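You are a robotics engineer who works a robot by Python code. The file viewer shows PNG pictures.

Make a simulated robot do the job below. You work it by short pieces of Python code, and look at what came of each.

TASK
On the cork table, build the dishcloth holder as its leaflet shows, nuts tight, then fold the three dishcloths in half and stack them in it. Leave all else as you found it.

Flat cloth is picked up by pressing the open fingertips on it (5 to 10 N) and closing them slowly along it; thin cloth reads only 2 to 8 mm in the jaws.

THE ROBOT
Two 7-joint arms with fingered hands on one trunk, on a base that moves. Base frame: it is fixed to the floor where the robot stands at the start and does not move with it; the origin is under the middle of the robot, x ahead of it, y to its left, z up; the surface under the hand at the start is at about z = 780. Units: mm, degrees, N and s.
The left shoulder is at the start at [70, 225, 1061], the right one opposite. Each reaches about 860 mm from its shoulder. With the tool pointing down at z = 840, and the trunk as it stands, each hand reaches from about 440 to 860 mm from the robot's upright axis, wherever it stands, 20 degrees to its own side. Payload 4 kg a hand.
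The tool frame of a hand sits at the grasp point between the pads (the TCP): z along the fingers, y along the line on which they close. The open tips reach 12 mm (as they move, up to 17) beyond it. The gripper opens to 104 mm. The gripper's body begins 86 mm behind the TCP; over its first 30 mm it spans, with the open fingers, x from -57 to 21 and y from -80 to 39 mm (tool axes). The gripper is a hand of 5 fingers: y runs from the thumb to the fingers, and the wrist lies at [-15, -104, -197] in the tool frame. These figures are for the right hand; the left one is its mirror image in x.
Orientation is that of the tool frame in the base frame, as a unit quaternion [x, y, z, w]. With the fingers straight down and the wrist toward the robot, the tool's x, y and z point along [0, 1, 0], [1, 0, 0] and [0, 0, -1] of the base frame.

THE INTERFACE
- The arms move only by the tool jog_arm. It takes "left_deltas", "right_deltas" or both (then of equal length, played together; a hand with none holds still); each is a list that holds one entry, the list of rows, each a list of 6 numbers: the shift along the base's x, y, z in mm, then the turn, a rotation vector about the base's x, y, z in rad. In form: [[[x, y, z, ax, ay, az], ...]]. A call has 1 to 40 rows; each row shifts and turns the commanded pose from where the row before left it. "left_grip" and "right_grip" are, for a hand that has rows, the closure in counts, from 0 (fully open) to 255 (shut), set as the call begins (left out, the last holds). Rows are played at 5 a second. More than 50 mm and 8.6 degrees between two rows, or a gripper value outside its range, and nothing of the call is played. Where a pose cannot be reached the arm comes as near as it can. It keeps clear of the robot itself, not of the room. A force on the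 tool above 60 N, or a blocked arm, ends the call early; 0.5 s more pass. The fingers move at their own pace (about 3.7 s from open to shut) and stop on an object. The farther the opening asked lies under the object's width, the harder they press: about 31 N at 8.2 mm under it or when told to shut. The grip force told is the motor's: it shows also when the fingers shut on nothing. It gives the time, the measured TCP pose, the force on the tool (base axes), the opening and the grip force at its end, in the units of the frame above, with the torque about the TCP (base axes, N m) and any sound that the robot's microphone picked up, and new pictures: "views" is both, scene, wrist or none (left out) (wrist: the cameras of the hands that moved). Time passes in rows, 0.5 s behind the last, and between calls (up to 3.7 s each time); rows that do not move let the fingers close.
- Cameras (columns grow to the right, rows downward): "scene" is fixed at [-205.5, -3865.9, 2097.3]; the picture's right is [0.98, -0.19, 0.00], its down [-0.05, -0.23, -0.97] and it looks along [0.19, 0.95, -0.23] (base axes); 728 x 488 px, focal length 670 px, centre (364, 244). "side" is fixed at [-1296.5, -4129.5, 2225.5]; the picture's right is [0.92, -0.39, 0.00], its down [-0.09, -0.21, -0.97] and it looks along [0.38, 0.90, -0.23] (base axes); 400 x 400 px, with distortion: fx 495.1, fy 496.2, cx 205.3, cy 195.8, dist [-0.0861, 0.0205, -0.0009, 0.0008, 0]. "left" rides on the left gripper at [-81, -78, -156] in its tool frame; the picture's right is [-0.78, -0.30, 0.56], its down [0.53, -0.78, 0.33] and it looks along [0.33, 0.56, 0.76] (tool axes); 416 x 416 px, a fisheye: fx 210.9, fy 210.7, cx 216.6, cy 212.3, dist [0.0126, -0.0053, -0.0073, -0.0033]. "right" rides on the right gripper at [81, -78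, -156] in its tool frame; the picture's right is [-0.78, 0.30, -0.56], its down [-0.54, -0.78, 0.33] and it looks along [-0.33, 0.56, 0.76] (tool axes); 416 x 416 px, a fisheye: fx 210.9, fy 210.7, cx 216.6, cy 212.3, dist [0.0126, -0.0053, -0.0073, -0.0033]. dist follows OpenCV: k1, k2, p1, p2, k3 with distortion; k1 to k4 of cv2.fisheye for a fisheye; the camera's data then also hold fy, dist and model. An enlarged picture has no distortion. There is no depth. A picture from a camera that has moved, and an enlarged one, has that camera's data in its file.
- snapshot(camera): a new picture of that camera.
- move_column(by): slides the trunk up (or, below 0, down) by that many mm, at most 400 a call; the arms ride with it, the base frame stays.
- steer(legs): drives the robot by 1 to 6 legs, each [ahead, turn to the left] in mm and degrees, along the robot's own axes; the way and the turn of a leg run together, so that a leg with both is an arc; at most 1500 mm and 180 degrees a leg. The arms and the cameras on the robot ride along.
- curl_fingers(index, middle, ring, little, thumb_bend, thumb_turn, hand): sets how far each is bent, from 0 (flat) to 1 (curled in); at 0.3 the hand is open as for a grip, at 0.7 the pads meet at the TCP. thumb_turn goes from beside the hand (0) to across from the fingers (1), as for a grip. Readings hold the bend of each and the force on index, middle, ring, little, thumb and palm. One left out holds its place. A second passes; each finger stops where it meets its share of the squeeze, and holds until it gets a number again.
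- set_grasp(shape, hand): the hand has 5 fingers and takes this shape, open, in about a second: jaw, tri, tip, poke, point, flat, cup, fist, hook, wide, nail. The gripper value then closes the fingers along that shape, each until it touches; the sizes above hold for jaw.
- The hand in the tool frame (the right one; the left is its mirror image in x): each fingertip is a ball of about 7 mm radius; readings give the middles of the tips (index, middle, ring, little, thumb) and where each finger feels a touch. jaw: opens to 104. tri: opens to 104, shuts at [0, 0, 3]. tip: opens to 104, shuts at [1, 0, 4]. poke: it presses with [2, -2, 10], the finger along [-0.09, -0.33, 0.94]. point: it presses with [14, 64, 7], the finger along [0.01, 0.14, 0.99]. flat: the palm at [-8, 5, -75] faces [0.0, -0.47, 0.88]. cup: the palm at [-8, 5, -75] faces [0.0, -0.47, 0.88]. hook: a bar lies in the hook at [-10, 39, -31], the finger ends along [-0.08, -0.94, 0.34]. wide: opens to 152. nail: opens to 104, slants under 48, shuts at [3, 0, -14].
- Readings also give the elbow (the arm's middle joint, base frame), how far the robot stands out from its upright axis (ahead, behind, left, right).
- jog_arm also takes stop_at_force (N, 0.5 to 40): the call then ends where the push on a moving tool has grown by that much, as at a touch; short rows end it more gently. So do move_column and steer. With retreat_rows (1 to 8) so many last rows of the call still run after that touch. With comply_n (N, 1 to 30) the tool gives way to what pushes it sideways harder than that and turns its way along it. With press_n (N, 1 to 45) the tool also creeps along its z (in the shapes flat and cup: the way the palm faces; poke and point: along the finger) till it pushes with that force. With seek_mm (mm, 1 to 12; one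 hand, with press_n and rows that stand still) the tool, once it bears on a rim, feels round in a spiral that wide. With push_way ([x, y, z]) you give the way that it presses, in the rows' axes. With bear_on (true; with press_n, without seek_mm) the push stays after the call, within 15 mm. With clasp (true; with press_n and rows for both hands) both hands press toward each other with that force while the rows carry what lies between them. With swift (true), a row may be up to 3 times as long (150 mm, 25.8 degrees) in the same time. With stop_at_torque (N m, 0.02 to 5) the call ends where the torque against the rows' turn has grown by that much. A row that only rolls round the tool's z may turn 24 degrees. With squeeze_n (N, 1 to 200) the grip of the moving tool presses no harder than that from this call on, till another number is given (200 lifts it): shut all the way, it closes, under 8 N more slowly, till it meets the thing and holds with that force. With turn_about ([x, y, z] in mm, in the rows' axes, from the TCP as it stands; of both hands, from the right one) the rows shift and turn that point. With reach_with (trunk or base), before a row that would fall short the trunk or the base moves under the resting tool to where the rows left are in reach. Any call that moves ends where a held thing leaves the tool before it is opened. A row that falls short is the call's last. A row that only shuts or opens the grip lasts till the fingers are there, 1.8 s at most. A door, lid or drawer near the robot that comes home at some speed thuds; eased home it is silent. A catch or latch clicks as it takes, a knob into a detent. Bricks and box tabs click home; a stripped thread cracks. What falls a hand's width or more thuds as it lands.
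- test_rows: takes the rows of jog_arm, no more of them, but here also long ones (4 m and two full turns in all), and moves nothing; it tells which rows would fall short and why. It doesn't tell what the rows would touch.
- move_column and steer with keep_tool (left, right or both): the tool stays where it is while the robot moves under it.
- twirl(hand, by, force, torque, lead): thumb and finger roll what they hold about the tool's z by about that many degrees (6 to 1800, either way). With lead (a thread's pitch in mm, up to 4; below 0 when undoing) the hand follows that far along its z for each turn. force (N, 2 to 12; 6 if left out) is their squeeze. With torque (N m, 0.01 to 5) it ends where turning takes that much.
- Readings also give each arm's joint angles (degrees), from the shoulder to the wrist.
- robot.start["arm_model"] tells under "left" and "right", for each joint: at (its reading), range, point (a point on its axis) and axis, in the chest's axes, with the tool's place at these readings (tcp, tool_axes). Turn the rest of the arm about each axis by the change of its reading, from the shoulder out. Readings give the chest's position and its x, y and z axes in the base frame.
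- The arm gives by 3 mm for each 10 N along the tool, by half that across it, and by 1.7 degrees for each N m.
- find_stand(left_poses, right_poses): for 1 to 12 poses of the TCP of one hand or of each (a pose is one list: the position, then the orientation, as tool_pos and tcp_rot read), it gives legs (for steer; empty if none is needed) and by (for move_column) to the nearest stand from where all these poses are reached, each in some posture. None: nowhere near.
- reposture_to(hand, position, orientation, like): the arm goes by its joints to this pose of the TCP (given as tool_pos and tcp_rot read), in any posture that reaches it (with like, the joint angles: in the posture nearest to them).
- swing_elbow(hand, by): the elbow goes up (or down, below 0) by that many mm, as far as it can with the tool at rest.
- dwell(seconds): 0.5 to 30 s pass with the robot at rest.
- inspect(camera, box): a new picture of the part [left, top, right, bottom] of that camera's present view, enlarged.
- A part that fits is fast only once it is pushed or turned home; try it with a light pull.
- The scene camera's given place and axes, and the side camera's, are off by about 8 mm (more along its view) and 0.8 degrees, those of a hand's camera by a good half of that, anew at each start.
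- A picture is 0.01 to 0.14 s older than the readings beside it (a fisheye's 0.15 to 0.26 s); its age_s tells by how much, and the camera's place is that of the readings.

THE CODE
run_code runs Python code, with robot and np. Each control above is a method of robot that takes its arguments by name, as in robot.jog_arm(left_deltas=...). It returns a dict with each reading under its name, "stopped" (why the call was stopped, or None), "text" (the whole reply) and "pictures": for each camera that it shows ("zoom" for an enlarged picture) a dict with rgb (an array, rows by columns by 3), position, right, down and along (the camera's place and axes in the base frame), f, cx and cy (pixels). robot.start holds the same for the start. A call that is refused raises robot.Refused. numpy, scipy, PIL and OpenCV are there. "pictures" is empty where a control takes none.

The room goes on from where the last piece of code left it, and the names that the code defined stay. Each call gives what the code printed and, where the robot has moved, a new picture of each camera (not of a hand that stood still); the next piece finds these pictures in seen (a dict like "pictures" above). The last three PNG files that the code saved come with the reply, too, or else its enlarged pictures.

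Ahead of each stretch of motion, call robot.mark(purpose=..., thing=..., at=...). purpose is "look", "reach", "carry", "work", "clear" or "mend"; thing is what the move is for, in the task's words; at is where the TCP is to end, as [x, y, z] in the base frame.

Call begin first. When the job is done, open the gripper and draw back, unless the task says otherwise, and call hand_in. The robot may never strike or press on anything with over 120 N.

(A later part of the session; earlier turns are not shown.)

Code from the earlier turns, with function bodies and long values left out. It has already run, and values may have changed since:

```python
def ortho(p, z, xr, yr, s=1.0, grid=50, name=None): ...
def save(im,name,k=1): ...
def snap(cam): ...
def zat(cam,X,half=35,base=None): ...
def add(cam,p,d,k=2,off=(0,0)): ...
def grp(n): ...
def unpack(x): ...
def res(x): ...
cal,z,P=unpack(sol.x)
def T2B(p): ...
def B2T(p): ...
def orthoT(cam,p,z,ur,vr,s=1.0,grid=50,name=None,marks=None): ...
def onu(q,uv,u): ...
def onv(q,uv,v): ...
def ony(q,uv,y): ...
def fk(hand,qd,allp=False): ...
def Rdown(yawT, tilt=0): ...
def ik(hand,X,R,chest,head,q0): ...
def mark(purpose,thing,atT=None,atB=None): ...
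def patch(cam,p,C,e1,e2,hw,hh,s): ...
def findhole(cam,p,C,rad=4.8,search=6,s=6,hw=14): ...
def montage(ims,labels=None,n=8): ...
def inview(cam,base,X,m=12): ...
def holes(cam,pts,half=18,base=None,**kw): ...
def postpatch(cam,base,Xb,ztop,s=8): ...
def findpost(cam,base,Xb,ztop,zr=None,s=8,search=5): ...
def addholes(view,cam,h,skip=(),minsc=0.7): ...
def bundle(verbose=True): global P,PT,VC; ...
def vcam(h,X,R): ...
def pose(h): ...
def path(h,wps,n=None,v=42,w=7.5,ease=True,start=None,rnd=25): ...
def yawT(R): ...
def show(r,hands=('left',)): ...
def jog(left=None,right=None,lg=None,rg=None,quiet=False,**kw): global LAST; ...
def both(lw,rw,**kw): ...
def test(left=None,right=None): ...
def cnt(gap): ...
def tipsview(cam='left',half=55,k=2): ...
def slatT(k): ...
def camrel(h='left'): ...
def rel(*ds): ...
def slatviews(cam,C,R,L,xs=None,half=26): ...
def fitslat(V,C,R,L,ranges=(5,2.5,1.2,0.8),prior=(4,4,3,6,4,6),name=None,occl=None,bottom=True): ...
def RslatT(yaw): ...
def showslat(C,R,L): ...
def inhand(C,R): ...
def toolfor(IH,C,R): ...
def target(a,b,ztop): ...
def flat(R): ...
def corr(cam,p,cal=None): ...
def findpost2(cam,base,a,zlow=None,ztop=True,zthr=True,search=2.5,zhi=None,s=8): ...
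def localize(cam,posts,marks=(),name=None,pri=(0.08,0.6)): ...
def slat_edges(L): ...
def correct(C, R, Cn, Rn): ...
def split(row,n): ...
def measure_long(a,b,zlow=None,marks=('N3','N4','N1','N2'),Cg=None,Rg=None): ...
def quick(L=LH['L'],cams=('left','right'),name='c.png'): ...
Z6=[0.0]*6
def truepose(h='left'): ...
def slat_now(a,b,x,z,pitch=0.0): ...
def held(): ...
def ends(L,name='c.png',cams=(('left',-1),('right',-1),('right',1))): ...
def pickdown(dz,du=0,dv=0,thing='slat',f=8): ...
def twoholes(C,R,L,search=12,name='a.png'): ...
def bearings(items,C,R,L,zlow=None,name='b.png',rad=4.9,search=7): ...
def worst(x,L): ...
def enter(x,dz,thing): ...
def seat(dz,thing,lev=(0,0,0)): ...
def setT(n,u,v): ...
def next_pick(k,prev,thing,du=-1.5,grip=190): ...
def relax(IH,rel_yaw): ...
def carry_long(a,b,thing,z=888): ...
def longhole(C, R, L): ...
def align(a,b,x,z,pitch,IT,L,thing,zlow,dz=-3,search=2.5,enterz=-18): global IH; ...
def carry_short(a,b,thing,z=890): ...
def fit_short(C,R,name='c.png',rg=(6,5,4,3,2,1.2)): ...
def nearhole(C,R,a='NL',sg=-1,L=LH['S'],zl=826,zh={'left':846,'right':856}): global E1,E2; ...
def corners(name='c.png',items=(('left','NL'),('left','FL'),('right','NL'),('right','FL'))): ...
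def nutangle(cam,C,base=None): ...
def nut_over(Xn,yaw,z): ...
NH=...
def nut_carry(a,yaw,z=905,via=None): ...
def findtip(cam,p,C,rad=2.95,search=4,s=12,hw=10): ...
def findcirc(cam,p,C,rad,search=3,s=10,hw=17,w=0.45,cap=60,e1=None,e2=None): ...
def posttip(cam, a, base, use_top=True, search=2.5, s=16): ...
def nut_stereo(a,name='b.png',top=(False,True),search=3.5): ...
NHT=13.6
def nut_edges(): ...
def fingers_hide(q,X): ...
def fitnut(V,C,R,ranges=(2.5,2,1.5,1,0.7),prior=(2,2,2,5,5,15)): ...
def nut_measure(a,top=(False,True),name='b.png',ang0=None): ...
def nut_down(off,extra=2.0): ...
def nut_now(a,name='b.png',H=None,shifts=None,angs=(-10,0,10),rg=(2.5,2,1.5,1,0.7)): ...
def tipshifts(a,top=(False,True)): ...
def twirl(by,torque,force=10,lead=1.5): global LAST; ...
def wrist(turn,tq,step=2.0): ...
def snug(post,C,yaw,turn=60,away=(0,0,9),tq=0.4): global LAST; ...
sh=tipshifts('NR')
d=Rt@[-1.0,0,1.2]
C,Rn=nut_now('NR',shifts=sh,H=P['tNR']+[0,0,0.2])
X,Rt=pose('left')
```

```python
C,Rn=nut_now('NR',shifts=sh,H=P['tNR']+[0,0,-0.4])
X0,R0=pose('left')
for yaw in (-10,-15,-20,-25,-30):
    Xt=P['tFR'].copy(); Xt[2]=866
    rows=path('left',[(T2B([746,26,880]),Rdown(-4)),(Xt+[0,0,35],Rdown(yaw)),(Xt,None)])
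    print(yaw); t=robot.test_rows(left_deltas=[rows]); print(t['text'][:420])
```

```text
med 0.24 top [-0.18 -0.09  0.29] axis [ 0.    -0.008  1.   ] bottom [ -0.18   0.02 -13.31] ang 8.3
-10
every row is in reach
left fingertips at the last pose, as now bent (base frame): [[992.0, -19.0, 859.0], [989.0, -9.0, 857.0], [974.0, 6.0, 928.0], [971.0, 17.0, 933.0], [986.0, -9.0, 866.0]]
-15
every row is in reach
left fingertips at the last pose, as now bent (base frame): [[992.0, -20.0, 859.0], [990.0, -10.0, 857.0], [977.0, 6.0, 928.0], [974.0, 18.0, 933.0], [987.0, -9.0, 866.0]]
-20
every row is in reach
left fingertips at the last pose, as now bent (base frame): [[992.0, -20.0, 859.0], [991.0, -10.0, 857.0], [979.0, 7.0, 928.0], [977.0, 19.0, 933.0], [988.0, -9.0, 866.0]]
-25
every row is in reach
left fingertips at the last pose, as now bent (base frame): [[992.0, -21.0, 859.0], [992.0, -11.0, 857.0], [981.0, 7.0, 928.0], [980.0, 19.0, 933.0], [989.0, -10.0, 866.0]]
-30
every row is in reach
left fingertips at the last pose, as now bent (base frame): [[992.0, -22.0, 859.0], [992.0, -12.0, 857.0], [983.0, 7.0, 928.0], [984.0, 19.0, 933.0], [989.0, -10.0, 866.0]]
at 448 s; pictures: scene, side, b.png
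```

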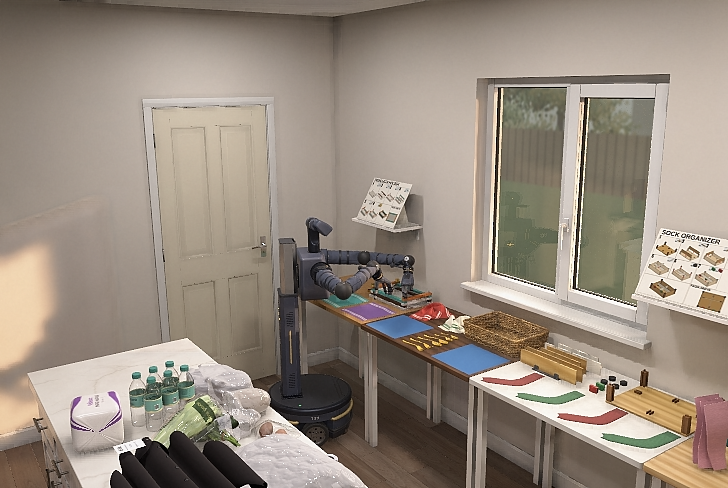

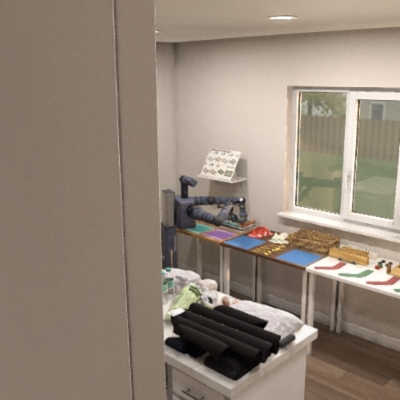

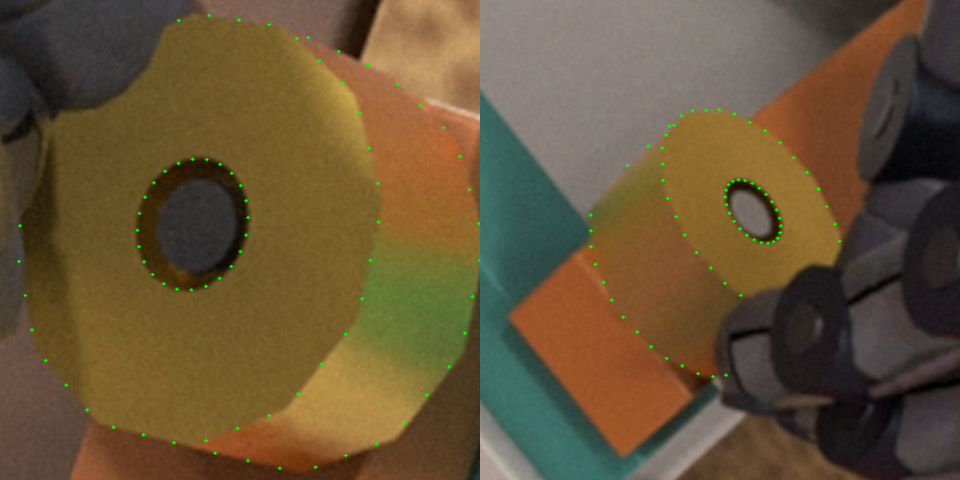

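```python
Cn=np.array(C)+sh['left']*0
Cn=T2B([699.3,-410.6,864.5]); yaw=-52
R=Rdown(yaw); Xg=Cn-R@[0,-0.8,0]; Xg[2]=865.5
mark('mend','nut',atB=Xg)
X0,R0=pose('left')
r=jog(rel((0,0,3),(0,0,5),(0,0,5))+[Z6]*3,lg=cnt(38),squeeze_n=200)
X0,R0=pose('left')
rows=path('left',[(np.r_[Xg[:2],878],R)],w=8)
t=test(rows)
if t['text'].startswith('every row'):
    r=jog(rows)
```

```text
t 449.3 stopped None []
left T [ 699.5 -411.5  879.4] yaw -133.98 zax [ 0.001 -0.003 -1.   ] F [0.1 1.2 0.4] gap 37.8 gf 0.0 ff [0.1, 0.0, 0.1, 0.0, 0.0, 0.0]
   tips [[-9.0, 26.3, 4.2], [8.5, 25.4, 3.9], [25.6, -6.5, -55.0], [36.9, -7.4, -63.3], [-0.5, -26.9, 2.9]] q [87.0, -3.0, -80.0, 42.0, 115.0, -80.0, -68.0] elb [ 644.  -69. 1053.] chestz 1063.4
every row is in reach
left fingertips at the last pose, as now bent (base frame): [[823.0, -126.0, 874.0], [831.0, -110.0, 874.0], [811.0, -80.0, 933.0], [816.0, -69.0, 941.0], [781.0, -92.0, 875.0]]
t 452.1 stopped None []
left T [ 699.5 -411.8  878. ] yaw -52.07 zax [-0.005 -0.007 -1.   ] F [ 0.   1.4 -0.1] gap 37.8 gf 0.1 ff [0.0, 0.1, 0.0, 0.1, 0.0, 0.0]
   tips [[-9.0, 26.3, 4.2], [8.5, 25.4, 3.9], [25.6, -6.5, -55.0], [35.5, -8.2, -62.2], [-0.5, -26.9, 2.9]] q [105.0, 6.0, -107.0, 83.0, 75.0, -52.0, 58.0] elb [ 659.  -15. 1141.] chestz 1063.5
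at 452 s; pictures: scene, left, side
```

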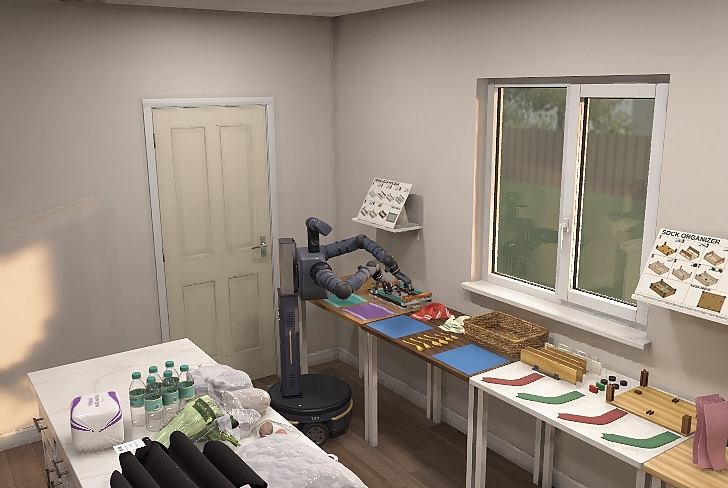

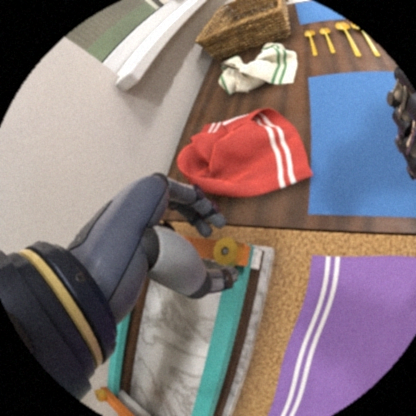

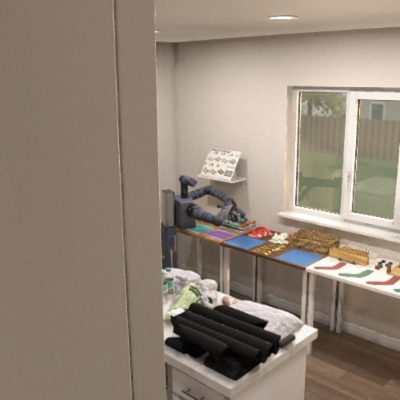

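```python
C,Rn=nut_now('NR',shifts=sh,H=P['tNR']+[0,0,-0.4])
X,Rt=pose('left'); ct=Rt.T@(C+sh['left']-X); print('nut top in tool',ct.round(2))
r=jog(rel((0,0,-4),(0,0,-4.5),(0,0,-3),(0,0,-1.3)))
r=jog([Z6]*2,lg=255,squeeze_n=24); print(r['left_touch'],r['left_ft_torque'])
if r['left_finger forces'][4]>12:
    mark('work','nut',atB=pose('left')[0])
    r=wrist(18,0.35)
```

```text
med 0.25 top [ 0.05 -0.03 -0.89] axis [-0.002 -0.004  1.   ] bottom [  0.08   0.02 -14.49] ang 9.8
nut top in tool [-0.47 -1.72 13.59]
t 453.1 stopped None []
left T [ 699.2 -412.3  865.9] yaw -52.17 zax [-0.005 -0.007 -1.   ] F [-0.   0.2  1.1] gap 37.8 gf 0.1 ff [0.0, 0.0, 0.0, 0.0, 0.0, 0.0]
   tips [[-9.0, 26.3, 4.2], [8.5, 25.4, 3.9], [25.6, -6.5, -55.0], [35.5, -8.2, -62.2], [-0.5, -26.9, 2.9]] q [103.0, 6.0, -108.0, 83.0, 74.0, -52.0, 59.0] elb [ 660.  -17. 1134.] chestz 1063.5
t 455.0 stopped None []
left T [ 698.6 -411.5  865.7] yaw -52.17 zax [-0.005 -0.007 -1.   ] F [-1.2  1.   0. ] gap 21.8 gf 19.2 ff [7.9, 1.1, 0.0, 0.1, 10.2, 0.1]
   tips [[-9.9, 15.4, 4.2], [9.2, 15.5, 2.2], [23.8, -7.3, -61.2], [36.1, -6.9, -68.0], [-0.5, -20.0, 1.9]] q [103.0, 6.0, -108.0, 84.0, 74.0, -51.0, 59.0] elb [ 660.  -16. 1134.] chestz 1063.5
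[[-7.1, 9.6, 3.9], [5.9, 11.6, 1.9], None, None, [-0.1, -15.7, 3.2]] [-0.14, 0.08, -0.18]
at 455 s; pictures: scene, left, side, b.png
```

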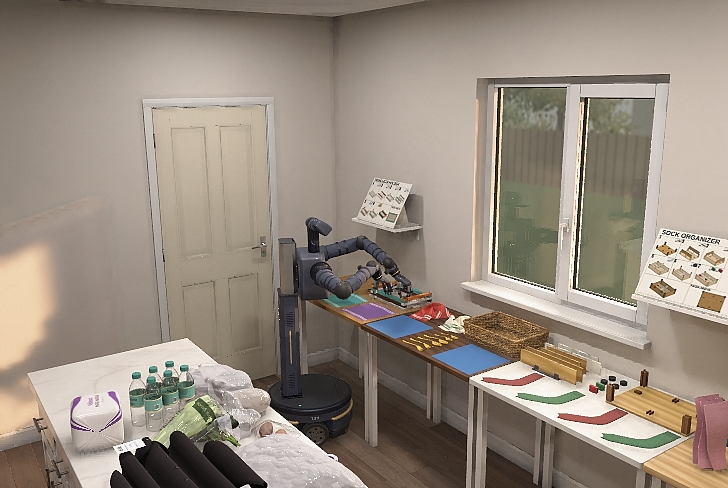

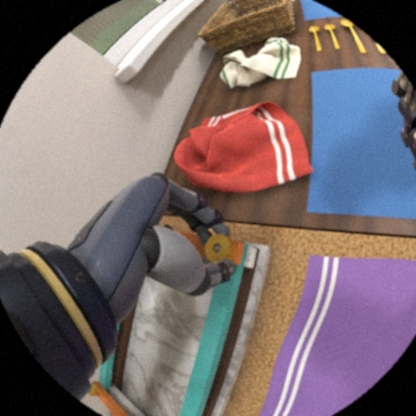

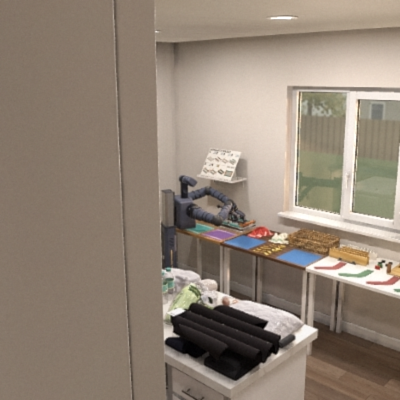

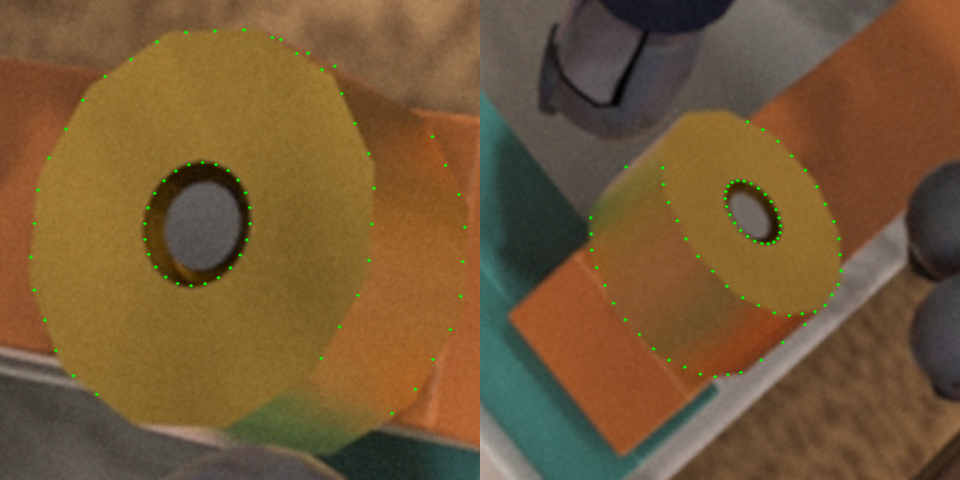

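```python
C,Rn=nut_now('NR',shifts=sh,H=P['tNR']+[0,0,-0.4])
```

```text
med 0.32 top [ 1.03 -0.03 -1.34] axis [-0.007 -0.003  1.   ] bottom [ 1.120e+00  1.000e-02 -1.494e+01] ang 8.1
at 455 s; pictures: b.png
```

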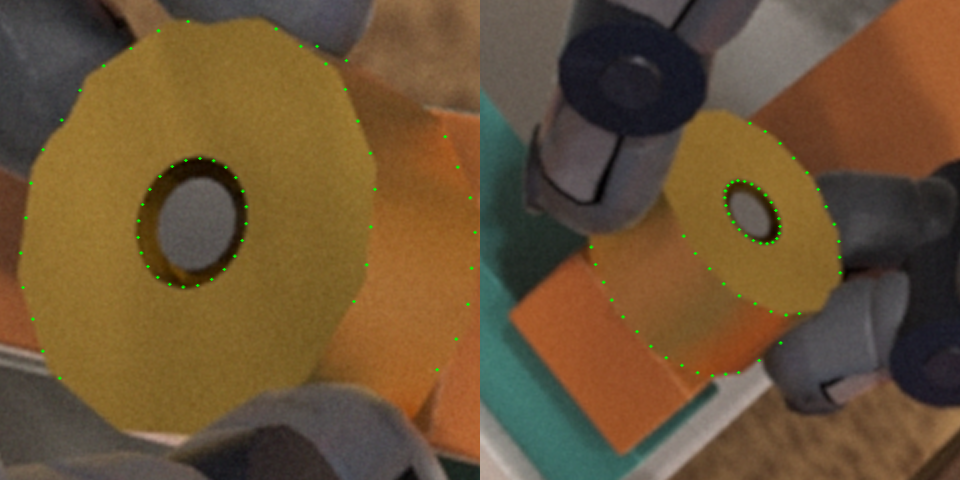

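```python
mark('work','nut',atB=pose('left')[0])
r=wrist(18,0.35)
```

```text
t 457.7 stopped stopped in row 7 (left hand): the torque grew by the amount asked; the commanded pose is now the measured one []
left T [ 700.1 -411.   865.7] yaw -64.07 zax [-0.008 -0.004 -1.   ] F [-0.2  3.1  1. ] gap 18.8 gf 24.1 ff [14.9, 5.5, 0.0, 0.1, 19.2, 0.1]
   tips [[-9.3, 14.6, 5.4], [9.2, 13.9, 0.2], [25.3, -5.6, -65.4], [37.2, -5.7, -69.7], [-0.4, -18.5, 2.2]] q [101.0, 9.0, -105.0, 82.0, 80.0, -47.0, 40.0] elb [ 667.   -5. 1121.] chestz 1063.5
torque [-0.34, 0.04, 0.11] [[-7.7, 10.7, 5.1], [6.3, 10.5, 3.8], None, None, [-2.1, -14.0, 2.4]] ["left joints allow a turn about the tool's z of: [80.0, -90.0]", 'stopped in row 7 (left hand): the torque grew by the amount asked; the commanded pose is now the measured one']
at 458 s; pictures: scene, left, side
```

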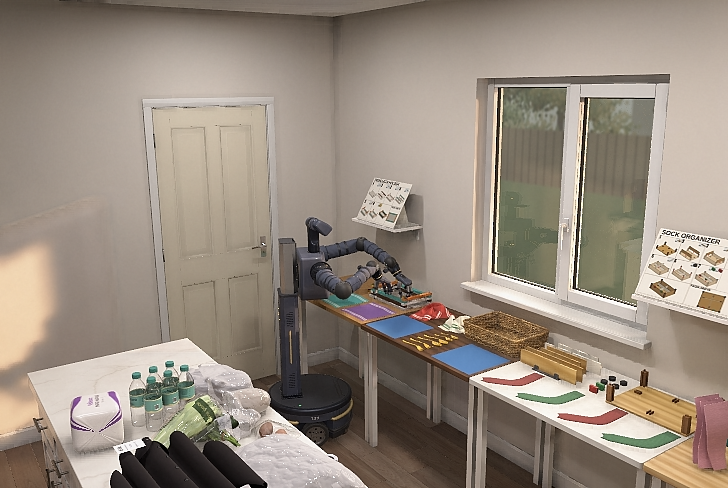

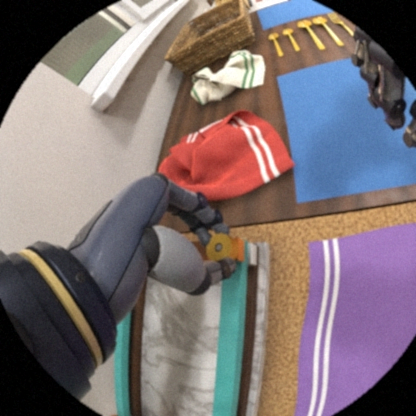

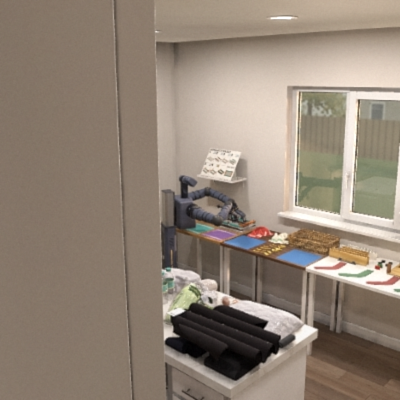

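```python
C,Rn=nut_now('NR',shifts=sh,H=P['tNR']+[0,0,-0.4])
```

```text
med 0.38 top [ 0.86 -0.26 -1.23] axis [-0.004 -0.001  1.   ] bottom [  0.91  -0.24 -14.83] ang 8.8
at 458 s; pictures: b.png
```

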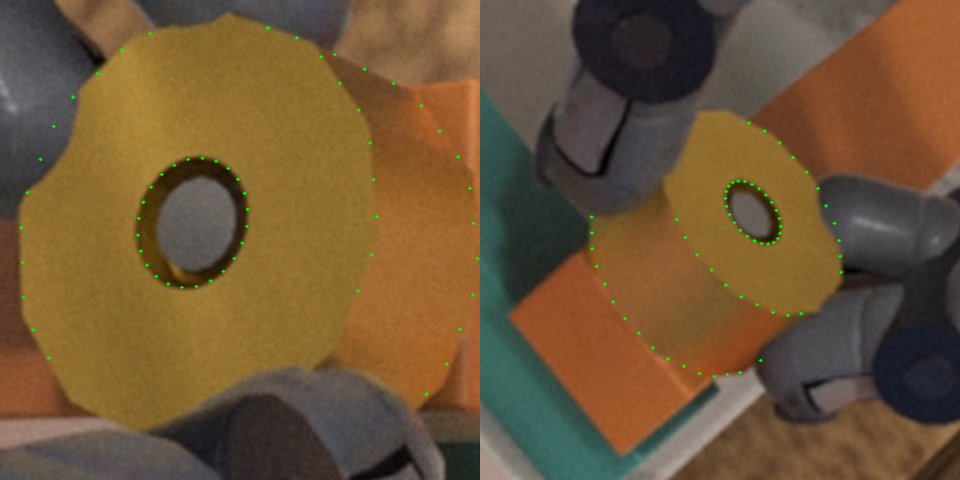

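```python
X0,R0=pose('left')
mark('clear','nut',atB=X0+[0,0,24])
r=jog([Z6,Z6,Z6]+rel((0,0,4),(0,0,9),(0,2,11)),lg=cnt(37),squeeze_n=200)
X,R=nut_over(P['N3']+T2B([0.1,-0.3,0]),-4,812)
Xw=T2B([748,22,868])
rows=path('left',[(T2B([730,-330,912]),Rdown(-52)),(T2B([765,-50,908]),Rdown(-10)),(Xw,R)],v=40)
rows2=path('left',[(np.r_[X[:2],835],R),(X,R)],n=9,v=30,start=(Xw,R))
t=test(rows+rows2)
if r['stopped'] is None and t['text'].startswith('every row'):
    mark('reach','nut',atB=X-[0,0,19.2])
    r=jog(rows)
    LAST=robot.set_grasp(shape='tip',hand='left')
    rows2=path('left',[(np.r_[X[:2],835],R),(X,R)],n=9,v=30)
    r=jog(rows2,lg=cnt(38))
    print('err',B2T(pose('left')[0]-X).round(2))
```

```text
t 460.2 stopped None []
left T [ 699.4 -409.4  889.2] yaw -64.33 zax [-0.008 -0.004 -1.   ] F [0.5 0.4 0.4] gap 37.5 gf 0.0 ff [0.0, 0.0, 0.0, 0.0, 0.0, 0.0]
   tips [[-9.2, 25.9, 3.8], [9.1, 25.2, 3.5], [24.7, -8.2, -55.2], [36.2, -7.9, -62.1], [0.0, -27.4, 3.7]] q [103.0, 9.0, -103.0, 82.0, 82.0, -49.0, 38.0] elb [ 666.   -0. 1131.] chestz 1063.5
every row is in reach
left fingertips at the last pose, as now bent (base frame): [[704.0, 317.0, 809.0], [697.0, 333.0, 809.0], [662.0, 338.0, 868.0], [657.0, 349.0, 875.0], [651.0, 308.0, 810.0]]
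t 463.4 stopped None []
left T [748.8  22.1 868.5] yaw -4.2 zax [ 0.  0. -1.] F [0.1 0.9 0.7] gap 37.5 gf 0.0 ff [0.1, 0.0, 0.0, 0.0, 0.0, 0.0]
   tips [[-9.2, 25.9, 3.8], [9.1, 25.2, 3.5], [24.7, -8.2, -55.2], [36.2, -7.9, -62.1], [0.0, -27.4, 3.7]] q [118.0, 74.0, -121.0, 133.0, 56.0, -75.0, 83.0] elb [ 569.  343. 1105.] chestz 1063.8
t 466.6 stopped None []
left T [746.2  26.5 812.4] yaw -4.04 zax [-0.001  0.002 -1.   ] F [-0.3  1.3  1. ] gap 37.8 gf 0.1 ff [0.1, 0.0, 0.0, 0.0, 0.0, 0.0]
   tips [[0.3, 26.4, 3.5], [9.7, -3.9, -46.9], [24.7, -8.2, -55.2], [36.1, -7.9, -62.0], [0.4, -27.1, 2.7]] q [110.0, 74.0, -124.0, 132.0, 46.0, -70.0, 88.0] elb [ 574.  341. 1089.] chestz 1063.8
err [ 0.05 -0.11  0.4 ]
at 467 s; pictures: scene, left, side
```

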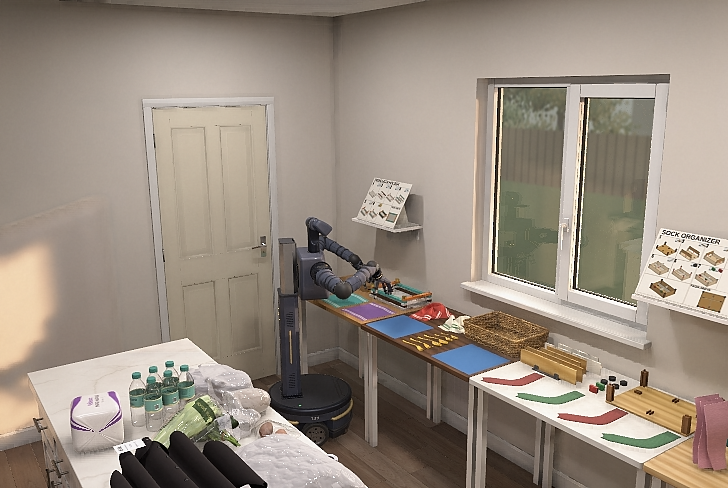

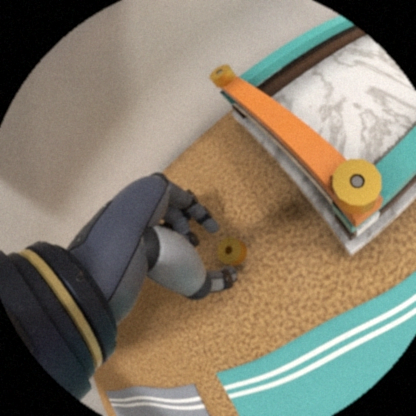

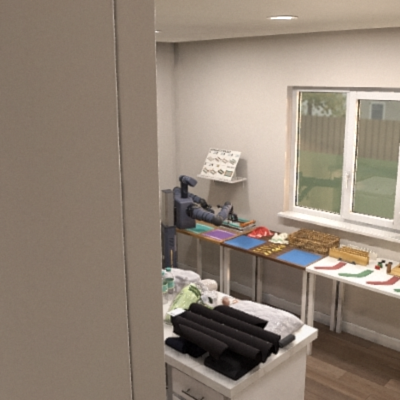

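```python
a,ap,im=nutangle('left',P['N3']); save(im,'a.png'); print(a)
X0,R0=pose('left')
for yaw in (-4,-10,-15,-20,-30,-40):
    R=Rdown(yaw); Xt=P['tFR'].copy(); Xt[2]=898; Xt=Xt-R@NH
    rows=path('left',[(np.r_[X0[:2],880],None),(T2B([790,-70,912]),None),(Xt+T2B([-15,50,8]),R),(Xt,R),(Xt-[0,0,33],None)],v=38,rnd=20)
    t=robot.test_rows(left_deltas=[rows]); print(yaw,t['text'][:300])
```

```text
25.0
-4 left hand would fall short: row 16 (row 16: the arm would meet the robot's body; short by 15.0 mm and 0.0 degrees; no clear posture reaches the last pose from here; it does with the base 100.0 mm ahead and 0.0 to the left; it does with the tool turned by [10.0, -28.0, 0.0] degrees about the base axe
-10 every row is in reach
left fingertips at the last pose, as now bent (base frame): [[1008.0, -20.0, 861.0], [977.0, -18.0, 912.0], [970.0, -3.0, 920.0], [967.0, 7.0, 927.0], [957.0, -32.0, 862.0]]
-15 every row is in reach
left fingertips at the last pose, as now bent (base frame): [[1009.0, -22.0, 861.0], [978.0, -18.0, 912.0], [973.0, -2.0, 920.0], [970.0, 9.0, 927.0], [956.0, -30.0, 862.0]]
-20 every row is in reach
left fingertips at the last pose, as now bent (base frame): [[1009.0, -25.0, 861.0], [979.0, -17.0, 912.0], [975.0, -1.0, 920.0], [973.0, 10.0, 927.0], [956.0, -28.0, 862.0]]
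-30 every row is in reach
left fingertips at the last pose, as now bent (base frame): [[1009.0, -29.0, 861.0], [981.0, -17.0, 912.0], [979.0, -1.0, 920.0], [980.0, 10.0, 927.0], [957.0, -23.0, 862.0]]
-40 every row is in reach
left fingertips at the last pose, as now bent (base frame): [[1008.0, -34.0, 861.0], [982.0, -16.0, 912.0], [984.0, 0.0, 920.0], [986.0, 11.0, 927.0], [958.0, -18.0, 862.0]]
at 467 s; pictures: scene, side, a.png
```

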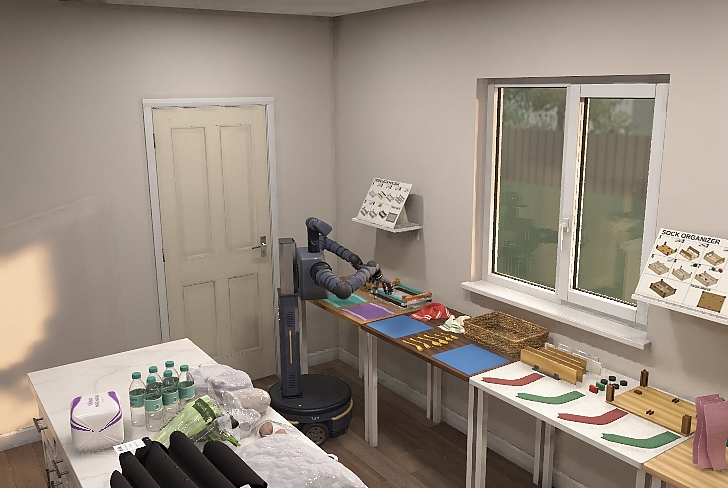

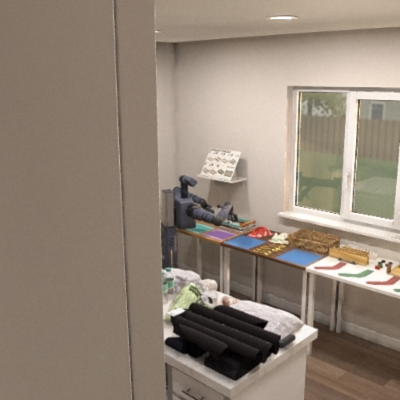

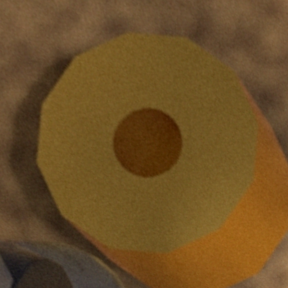

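```python
chest=np.array(LAST['chest position']); q0=np.array(LAST['left_joint angles'])
for y in (8,-5,-15):
    q,e,m,el=ik('left',T2B([894,-409,866]),Rdown(y),chest+[80,0,0],0,[88,-5,-80,50,55,-70,60]); print(y,round(e,1),q.round(0))
e=B2T(X-pose('left')[0])
r=pickdown(-19.3+e[2],du=0.2,dv=-0.4,thing='nut')
if r['stopped'] is None:
    r=jog([Z6],lg=255,squeeze_n=10); print(r.get('left_touch'))
if 19<r['left_finger_gap']<30:
    X0,R0=pose('left')
    rows=path('left',[(np.r_[X0[:2],870],None),(T2B([760,-20,912]),None)],v=34,rnd=20)
    t=test(rows)
    if t['text'].startswith('every row'):
        mark('carry','nut',atB=P['tFR']+[0,0,34]); r=jog(rows)
        if r['stopped'] is None:
            LAST=r=robot.steer(legs=[[80,0]]); show(r,('left','right')); print(r['robot x, y, heading'],r['chest position'])
```

```text
8 0.0 [ 92.  -4. -94.  53.  57. -87.  89.]
-5 0.0 [ 91.   1. -91.  60.  55. -82.  80.]
-15 0.0 [ 89.   4. -89.  64.  54. -77.  71.]
t 468.1 stopped None []
left T [746.5  26.7 792.6] yaw -4.04 zax [ 0.001  0.003 -1.   ] F [-0.5  0.3  1.5] gap 37.8 gf 0.0 ff [0.0, 0.0, 0.1, 0.1, 0.0, 0.0]
   tips [[0.3, 26.4, 3.5], [9.7, -3.9, -46.9], [24.7, -8.2, -55.2], [36.1, -7.9, -62.0], [0.4, -27.1, 2.7]] q [107.0, 73.0, -125.0, 132.0, 42.0, -69.0, 90.0] elb [ 578.  338. 1084.] chestz 1063.8
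None
t 469.6 stopped None []
left T [746.3  26.6 792.6] yaw -4.04 zax [-0.001  0.002 -1.   ] F [-0.5  0.3  1.6] gap 22.4 gf 9.6 ff [8.9, 0.0, 0.0, 0.0, 9.1, 0.1]
   tips [[-0.5, 16.3, 4.5], [7.7, -3.2, -52.2], [25.3, -7.6, -60.4], [36.1, -6.2, -65.7], [0.2, -18.8, 3.3]] q [106.0, 73.0, -125.0, 132.0, 42.0, -69.0, 90.0] elb [ 578.  338. 1084.] chestz 1063.8
[[0.3, 13.0, 3.6], None, None, None, [0.2, -12.9, 2.7]]
every row is in reach
left fingertips at the last pose, as now bent (base frame): [[723.0, 284.0, 908.0], [702.0, 285.0, 964.0], [693.0, 300.0, 972.0], [689.0, 310.0, 978.0], [689.0, 272.0, 909.0]]
t 471.5 stopped None []
left T [760.1 -20.8 912.2] yaw -4.04 zax [-0.001  0.002 -1.   ] F [ 0.4  0.9 -0.4] gap 22.4 gf 10.3 ff [9.0, 0.0, 0.0, 0.0, 9.0, 0.1]
   tips [[-0.5, 16.3, 4.5], [8.4, -2.0, -59.0], [25.4, -5.3, -65.4], [36.7, -4.7, -69.7], [0.2, -18.8, 3.3]] q [117.0, 65.0, -111.0, 128.0, 64.0, -80.0, 84.0] elb [ 601.  307. 1128.] chestz 1063.8
t 473.1 stopped None []
left T [832.7 -50.8 912.1] yaw -4.04 zax [ 0.  0. -1.] F [ 0.3  0.7 -0.5] gap 22.4 gf 10.8 ff [8.9, 0.1, 0.0, 0.1, 9.1, 0.0]
   tips [[-0.5, 16.3, 4.5], [8.4, -2.0, -59.0], [25.4, -5.3, -65.4], [36.7, -4.7, -69.7], [0.2, -18.8, 3.3]] q [117.0, 65.0, -111.0, 128.0, 64.0, -80.0, 84.0] elb [ 673.  276. 1127.] chestz 1063.8
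right T [ 554.8 -500.7  929.4] yaw 18.84 zax [ 0.  0. -1.] F [-0.2  0.1  0.6] gap 103.6 gf 0.1 ff [0.0, 0.0, 0.0, 0.0, 0.1, 0.0]
   tips [[6.1, 58.4, 2.3], [-10.8, 59.5, 4.4], [-28.0, 59.0, 0.0], [-43.4, 57.1, -18.8], [0.2, -59.1, 2.0]] q [92.0, 83.0, -78.0, 133.0, -86.0, 63.0, -170.0] elb [ 184. -675. 1070.] chestz 1063.8
[296.6, -0.7, 0.2] [300.8, 0.0, 1063.8]
at 473 s; pictures: scene, right, left, side
```

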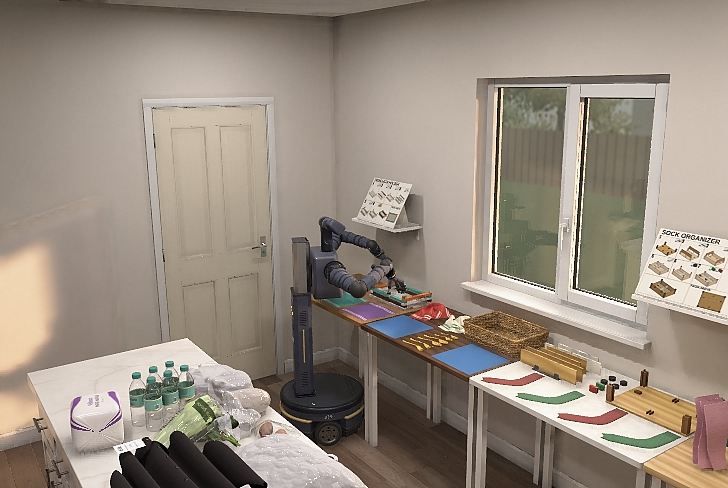

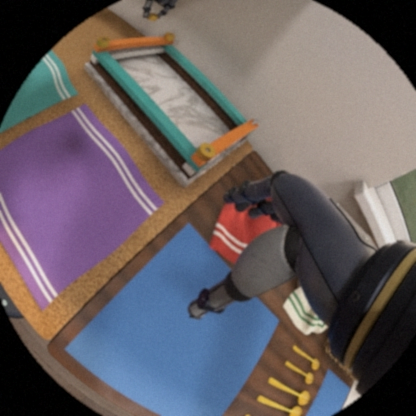

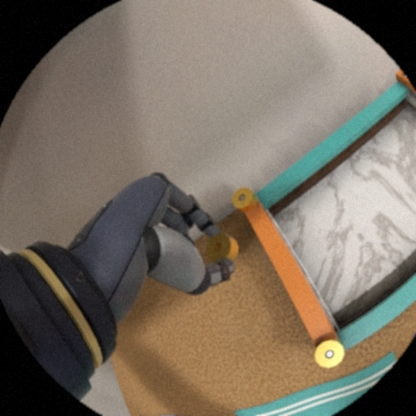

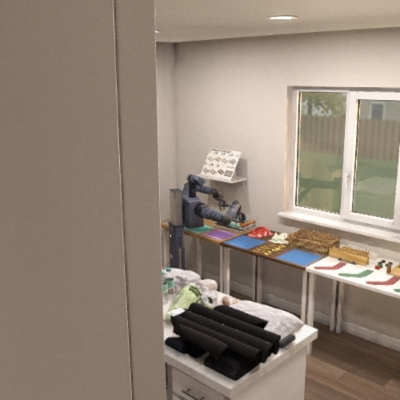

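```python
R=Rdown(0); Xt=P['tFR'].copy(); Xt[2]=898; Xt=Xt-R@NH
rows=path('left',[(Xt+T2B([-12,70,10]),R),(Xt,R)],v=38,rnd=20)
t=test(rows)
if t['text'].startswith('every row'):
    mark('carry','nut',atB=Xt); r=jog(rows)
```

```text
every row is in reach
left fingertips at the last pose, as now bent (base frame): [[999.0, -19.0, 895.0], [978.0, -19.0, 958.0], [969.0, -5.0, 964.0], [964.0, 6.0, 969.0], [966.0, -33.0, 896.0]]
t 476.0 stopped None []
left T [ 894.4 -408.3  898.3] yaw 0.0 zax [-0.003  0.001 -1.   ] F [-0.2  1.3 -0.1] gap 22.4 gf 10.4 ff [9.0, 0.0, 0.0, 0.0, 9.0, 0.0]
   tips [[-0.5, 16.3, 4.5], [8.4, -2.0, -59.0], [25.4, -5.3, -65.4], [36.7, -4.7, -69.7], [-0.3, -18.5, 2.1]] q [101.0, -2.0, -105.0, 57.0, 71.0, -79.0, 85.0] elb [ 716.  -93. 1123.] chestz 1063.8
at 476 s; pictures: scene, left, side
```

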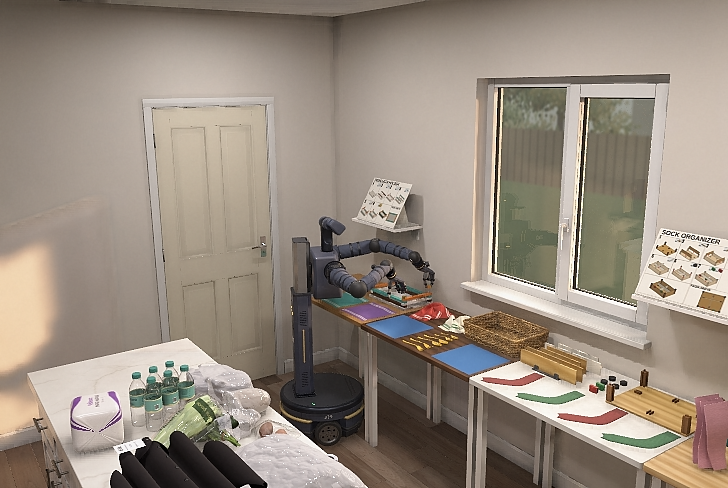

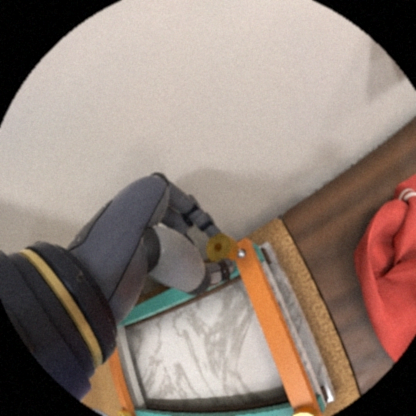

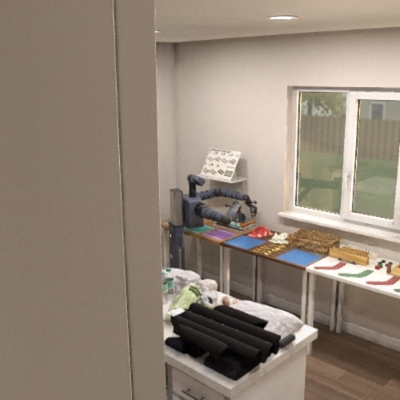

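```python
off,ax,B=nut_measure('FR'); sh=tipshifts('FR')
X,Rt=pose('left'); print('nut top in tool',(Rt.T@(B+ax*NHT-X+sh['left'])).round(2))
```

```text
left tip shift [0.3, -0.5]
right tip shift [-0.1, 0.9]
med 0.64 top [ 0.18  1.12 32.44] axis [-0.009 -0.006  1.   ] bottom [ 0.3   1.2  18.84]
nut top in tool [0.1  0.   2.16]
at 476 s; pictures: b.png
```

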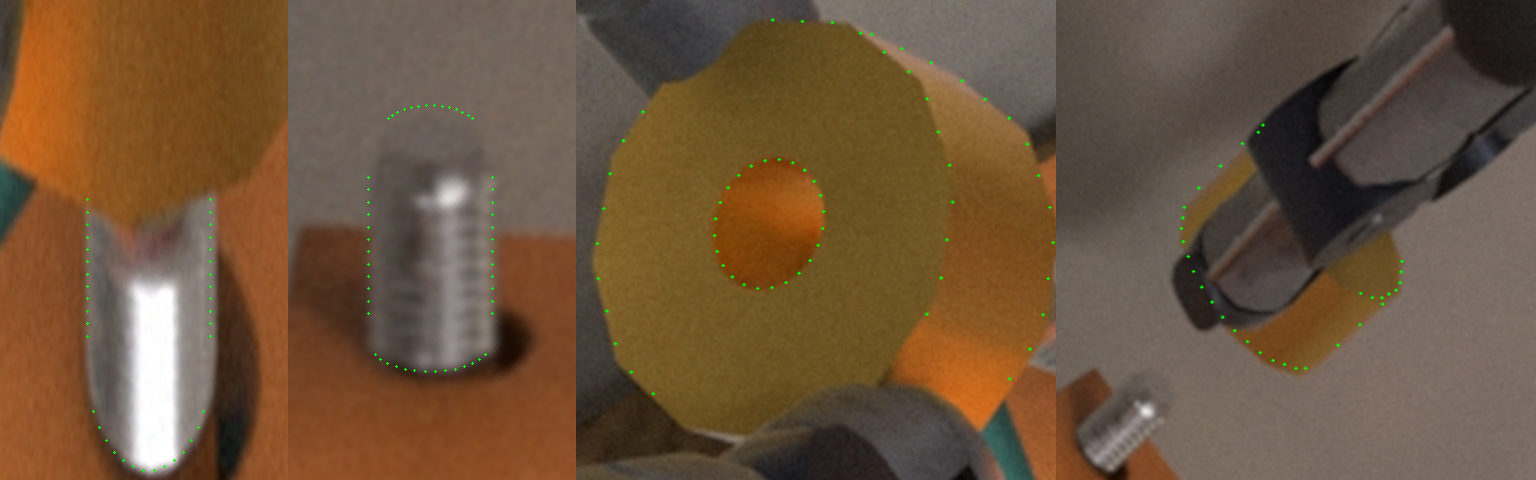

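```python
r=nut_down(np.array([0.3,1.05,18.84]),extra=9.9)
print(r['left_touch'])
```

```text
t 478.4 stopped None []
left T [ 894.7 -409.8  870. ] yaw 0.1 zax [ 0.  0. -1.] F [ 0.   1.1 -0.4] gap 22.4 gf 9.7 ff [8.6, 0.0, 0.0, 0.0, 9.0, 0.1]
   tips [[-0.5, 16.3, 4.5], [8.4, -2.0, -59.0], [25.4, -5.3, -65.4], [36.7, -4.7, -69.7], [-0.1, -18.4, 3.5]] q [94.0, -2.0, -98.0, 57.0, 61.0, -81.0, 85.0] elb [ 721.  -92. 1087.] chestz 1064.5
[[-0.2, 12.6, 4.3], None, None, None, [1.3, -13.7, 3.1]]
at 478 s; pictures: scene, left, side
```

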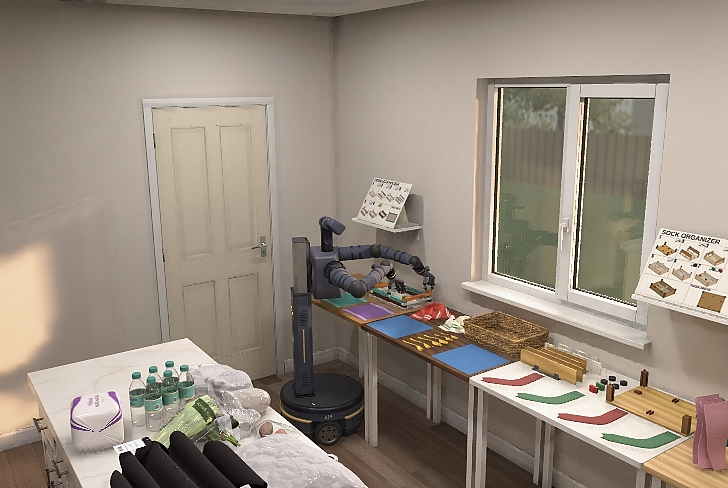

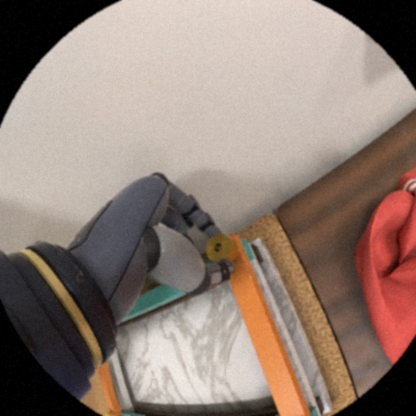

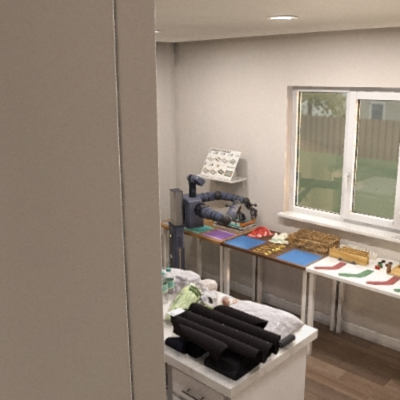

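```python
C,Rn=nut_now('FR',shifts=sh)
X,Rt=pose('left'); print('nut top in tool',(Rt.T@(C+sh['left']-X)).round(2))
```

```text
med 0.43 top [ 0.37 -0.21  3.99] axis [-0.01  -0.011  1.   ] bottom [ 0.51 -0.06 -9.61] ang 27.7
nut top in tool [ 0.23 -0.17  2.31]
at 478 s; pictures: b.png
```

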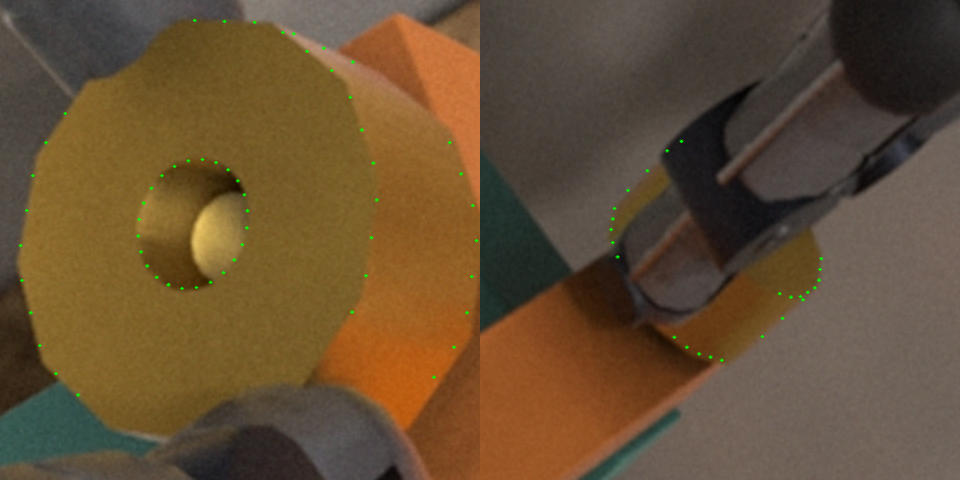

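```python
X,Rt=pose('left'); mark('work','nut',atB=X-[0,0,5.2])
r=jog(rel((0,0,-1.6)))
r=twirl(900,0.15)
```

```text
t 478.9 stopped None []
left T [ 894.5 -409.6  869.7] yaw 0.0 zax [ 0.002  0.001 -1.   ] F [ 1.  -0.2  1.2] gap 22.7 gf 10.1 ff [9.8, 0.0, 0.0, 0.0, 8.7, 0.0]
   tips [[-0.5, 16.3, 4.5], [8.4, -2.0, -59.0], [25.4, -5.3, -65.4], [36.7, -4.7, -69.7], [0.5, -19.4, 2.0]] q [94.0, -2.0, -98.0, 57.0, 61.0, -81.0, 85.0] elb [ 721.  -92. 1087.] chestz 1064.6
t 532.3 stopped None []
left T [ 894.8 -408.8  865.4] yaw 0.0 zax [-0.002 -0.001 -1.   ] F [0.1 0.2 0.1] gap 31.1 gf 0.1 ff [0.0, 0.0, 0.0, 0.1, 0.7, 0.0]
   tips [[-1.3, 22.0, 3.3], [8.3, -3.0, -50.7], [24.7, -5.3, -59.4], [37.4, -6.3, -65.4], [0.5, -22.2, 2.5]] q [94.0, -1.0, -98.0, 57.0, 61.0, -81.0, 85.0] elb [ 721.  -92. 1084.] chestz 1064.5
['fingers rolled: 899.0', 'strokes: 27'] [-0.07, 0.07, -0.15]
at 532 s; pictures: scene, left, side
```

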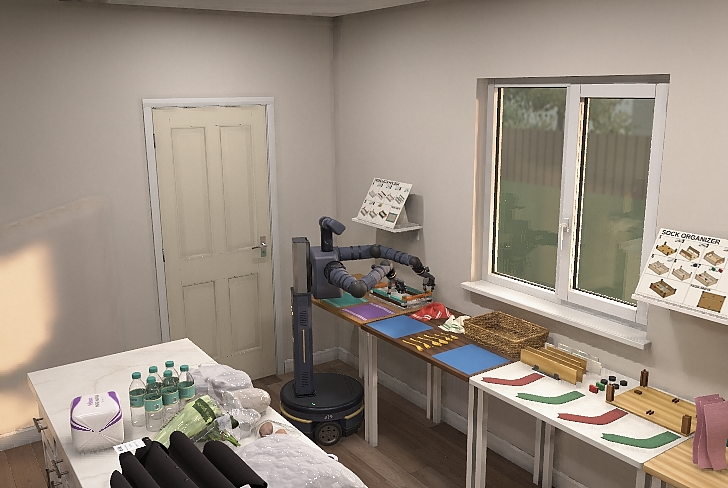

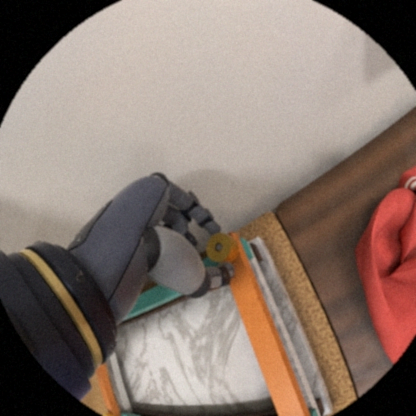

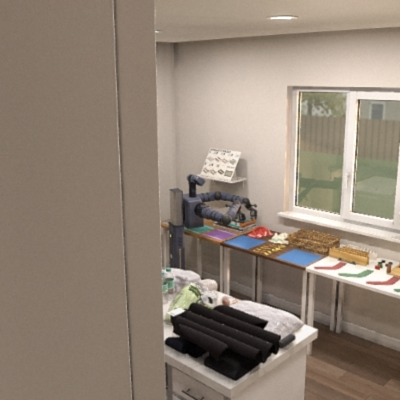

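```python
C,Rn=nut_now('FR',shifts=sh,H=P['tFR']+[0,0,0.2])
X,Rt=pose('left'); print('nut top in tool',(Rt.T@(C+sh['left']-X)).round(2))
```

```text
med 0.33 top [ 0.07 -0.29  0.25] axis [-0.009 -0.003  1.   ] bottom [  0.19  -0.25 -13.35] ang 22.8
nut top in tool [-0.8  -0.54  1.45]
at 532 s; pictures: b.png
```

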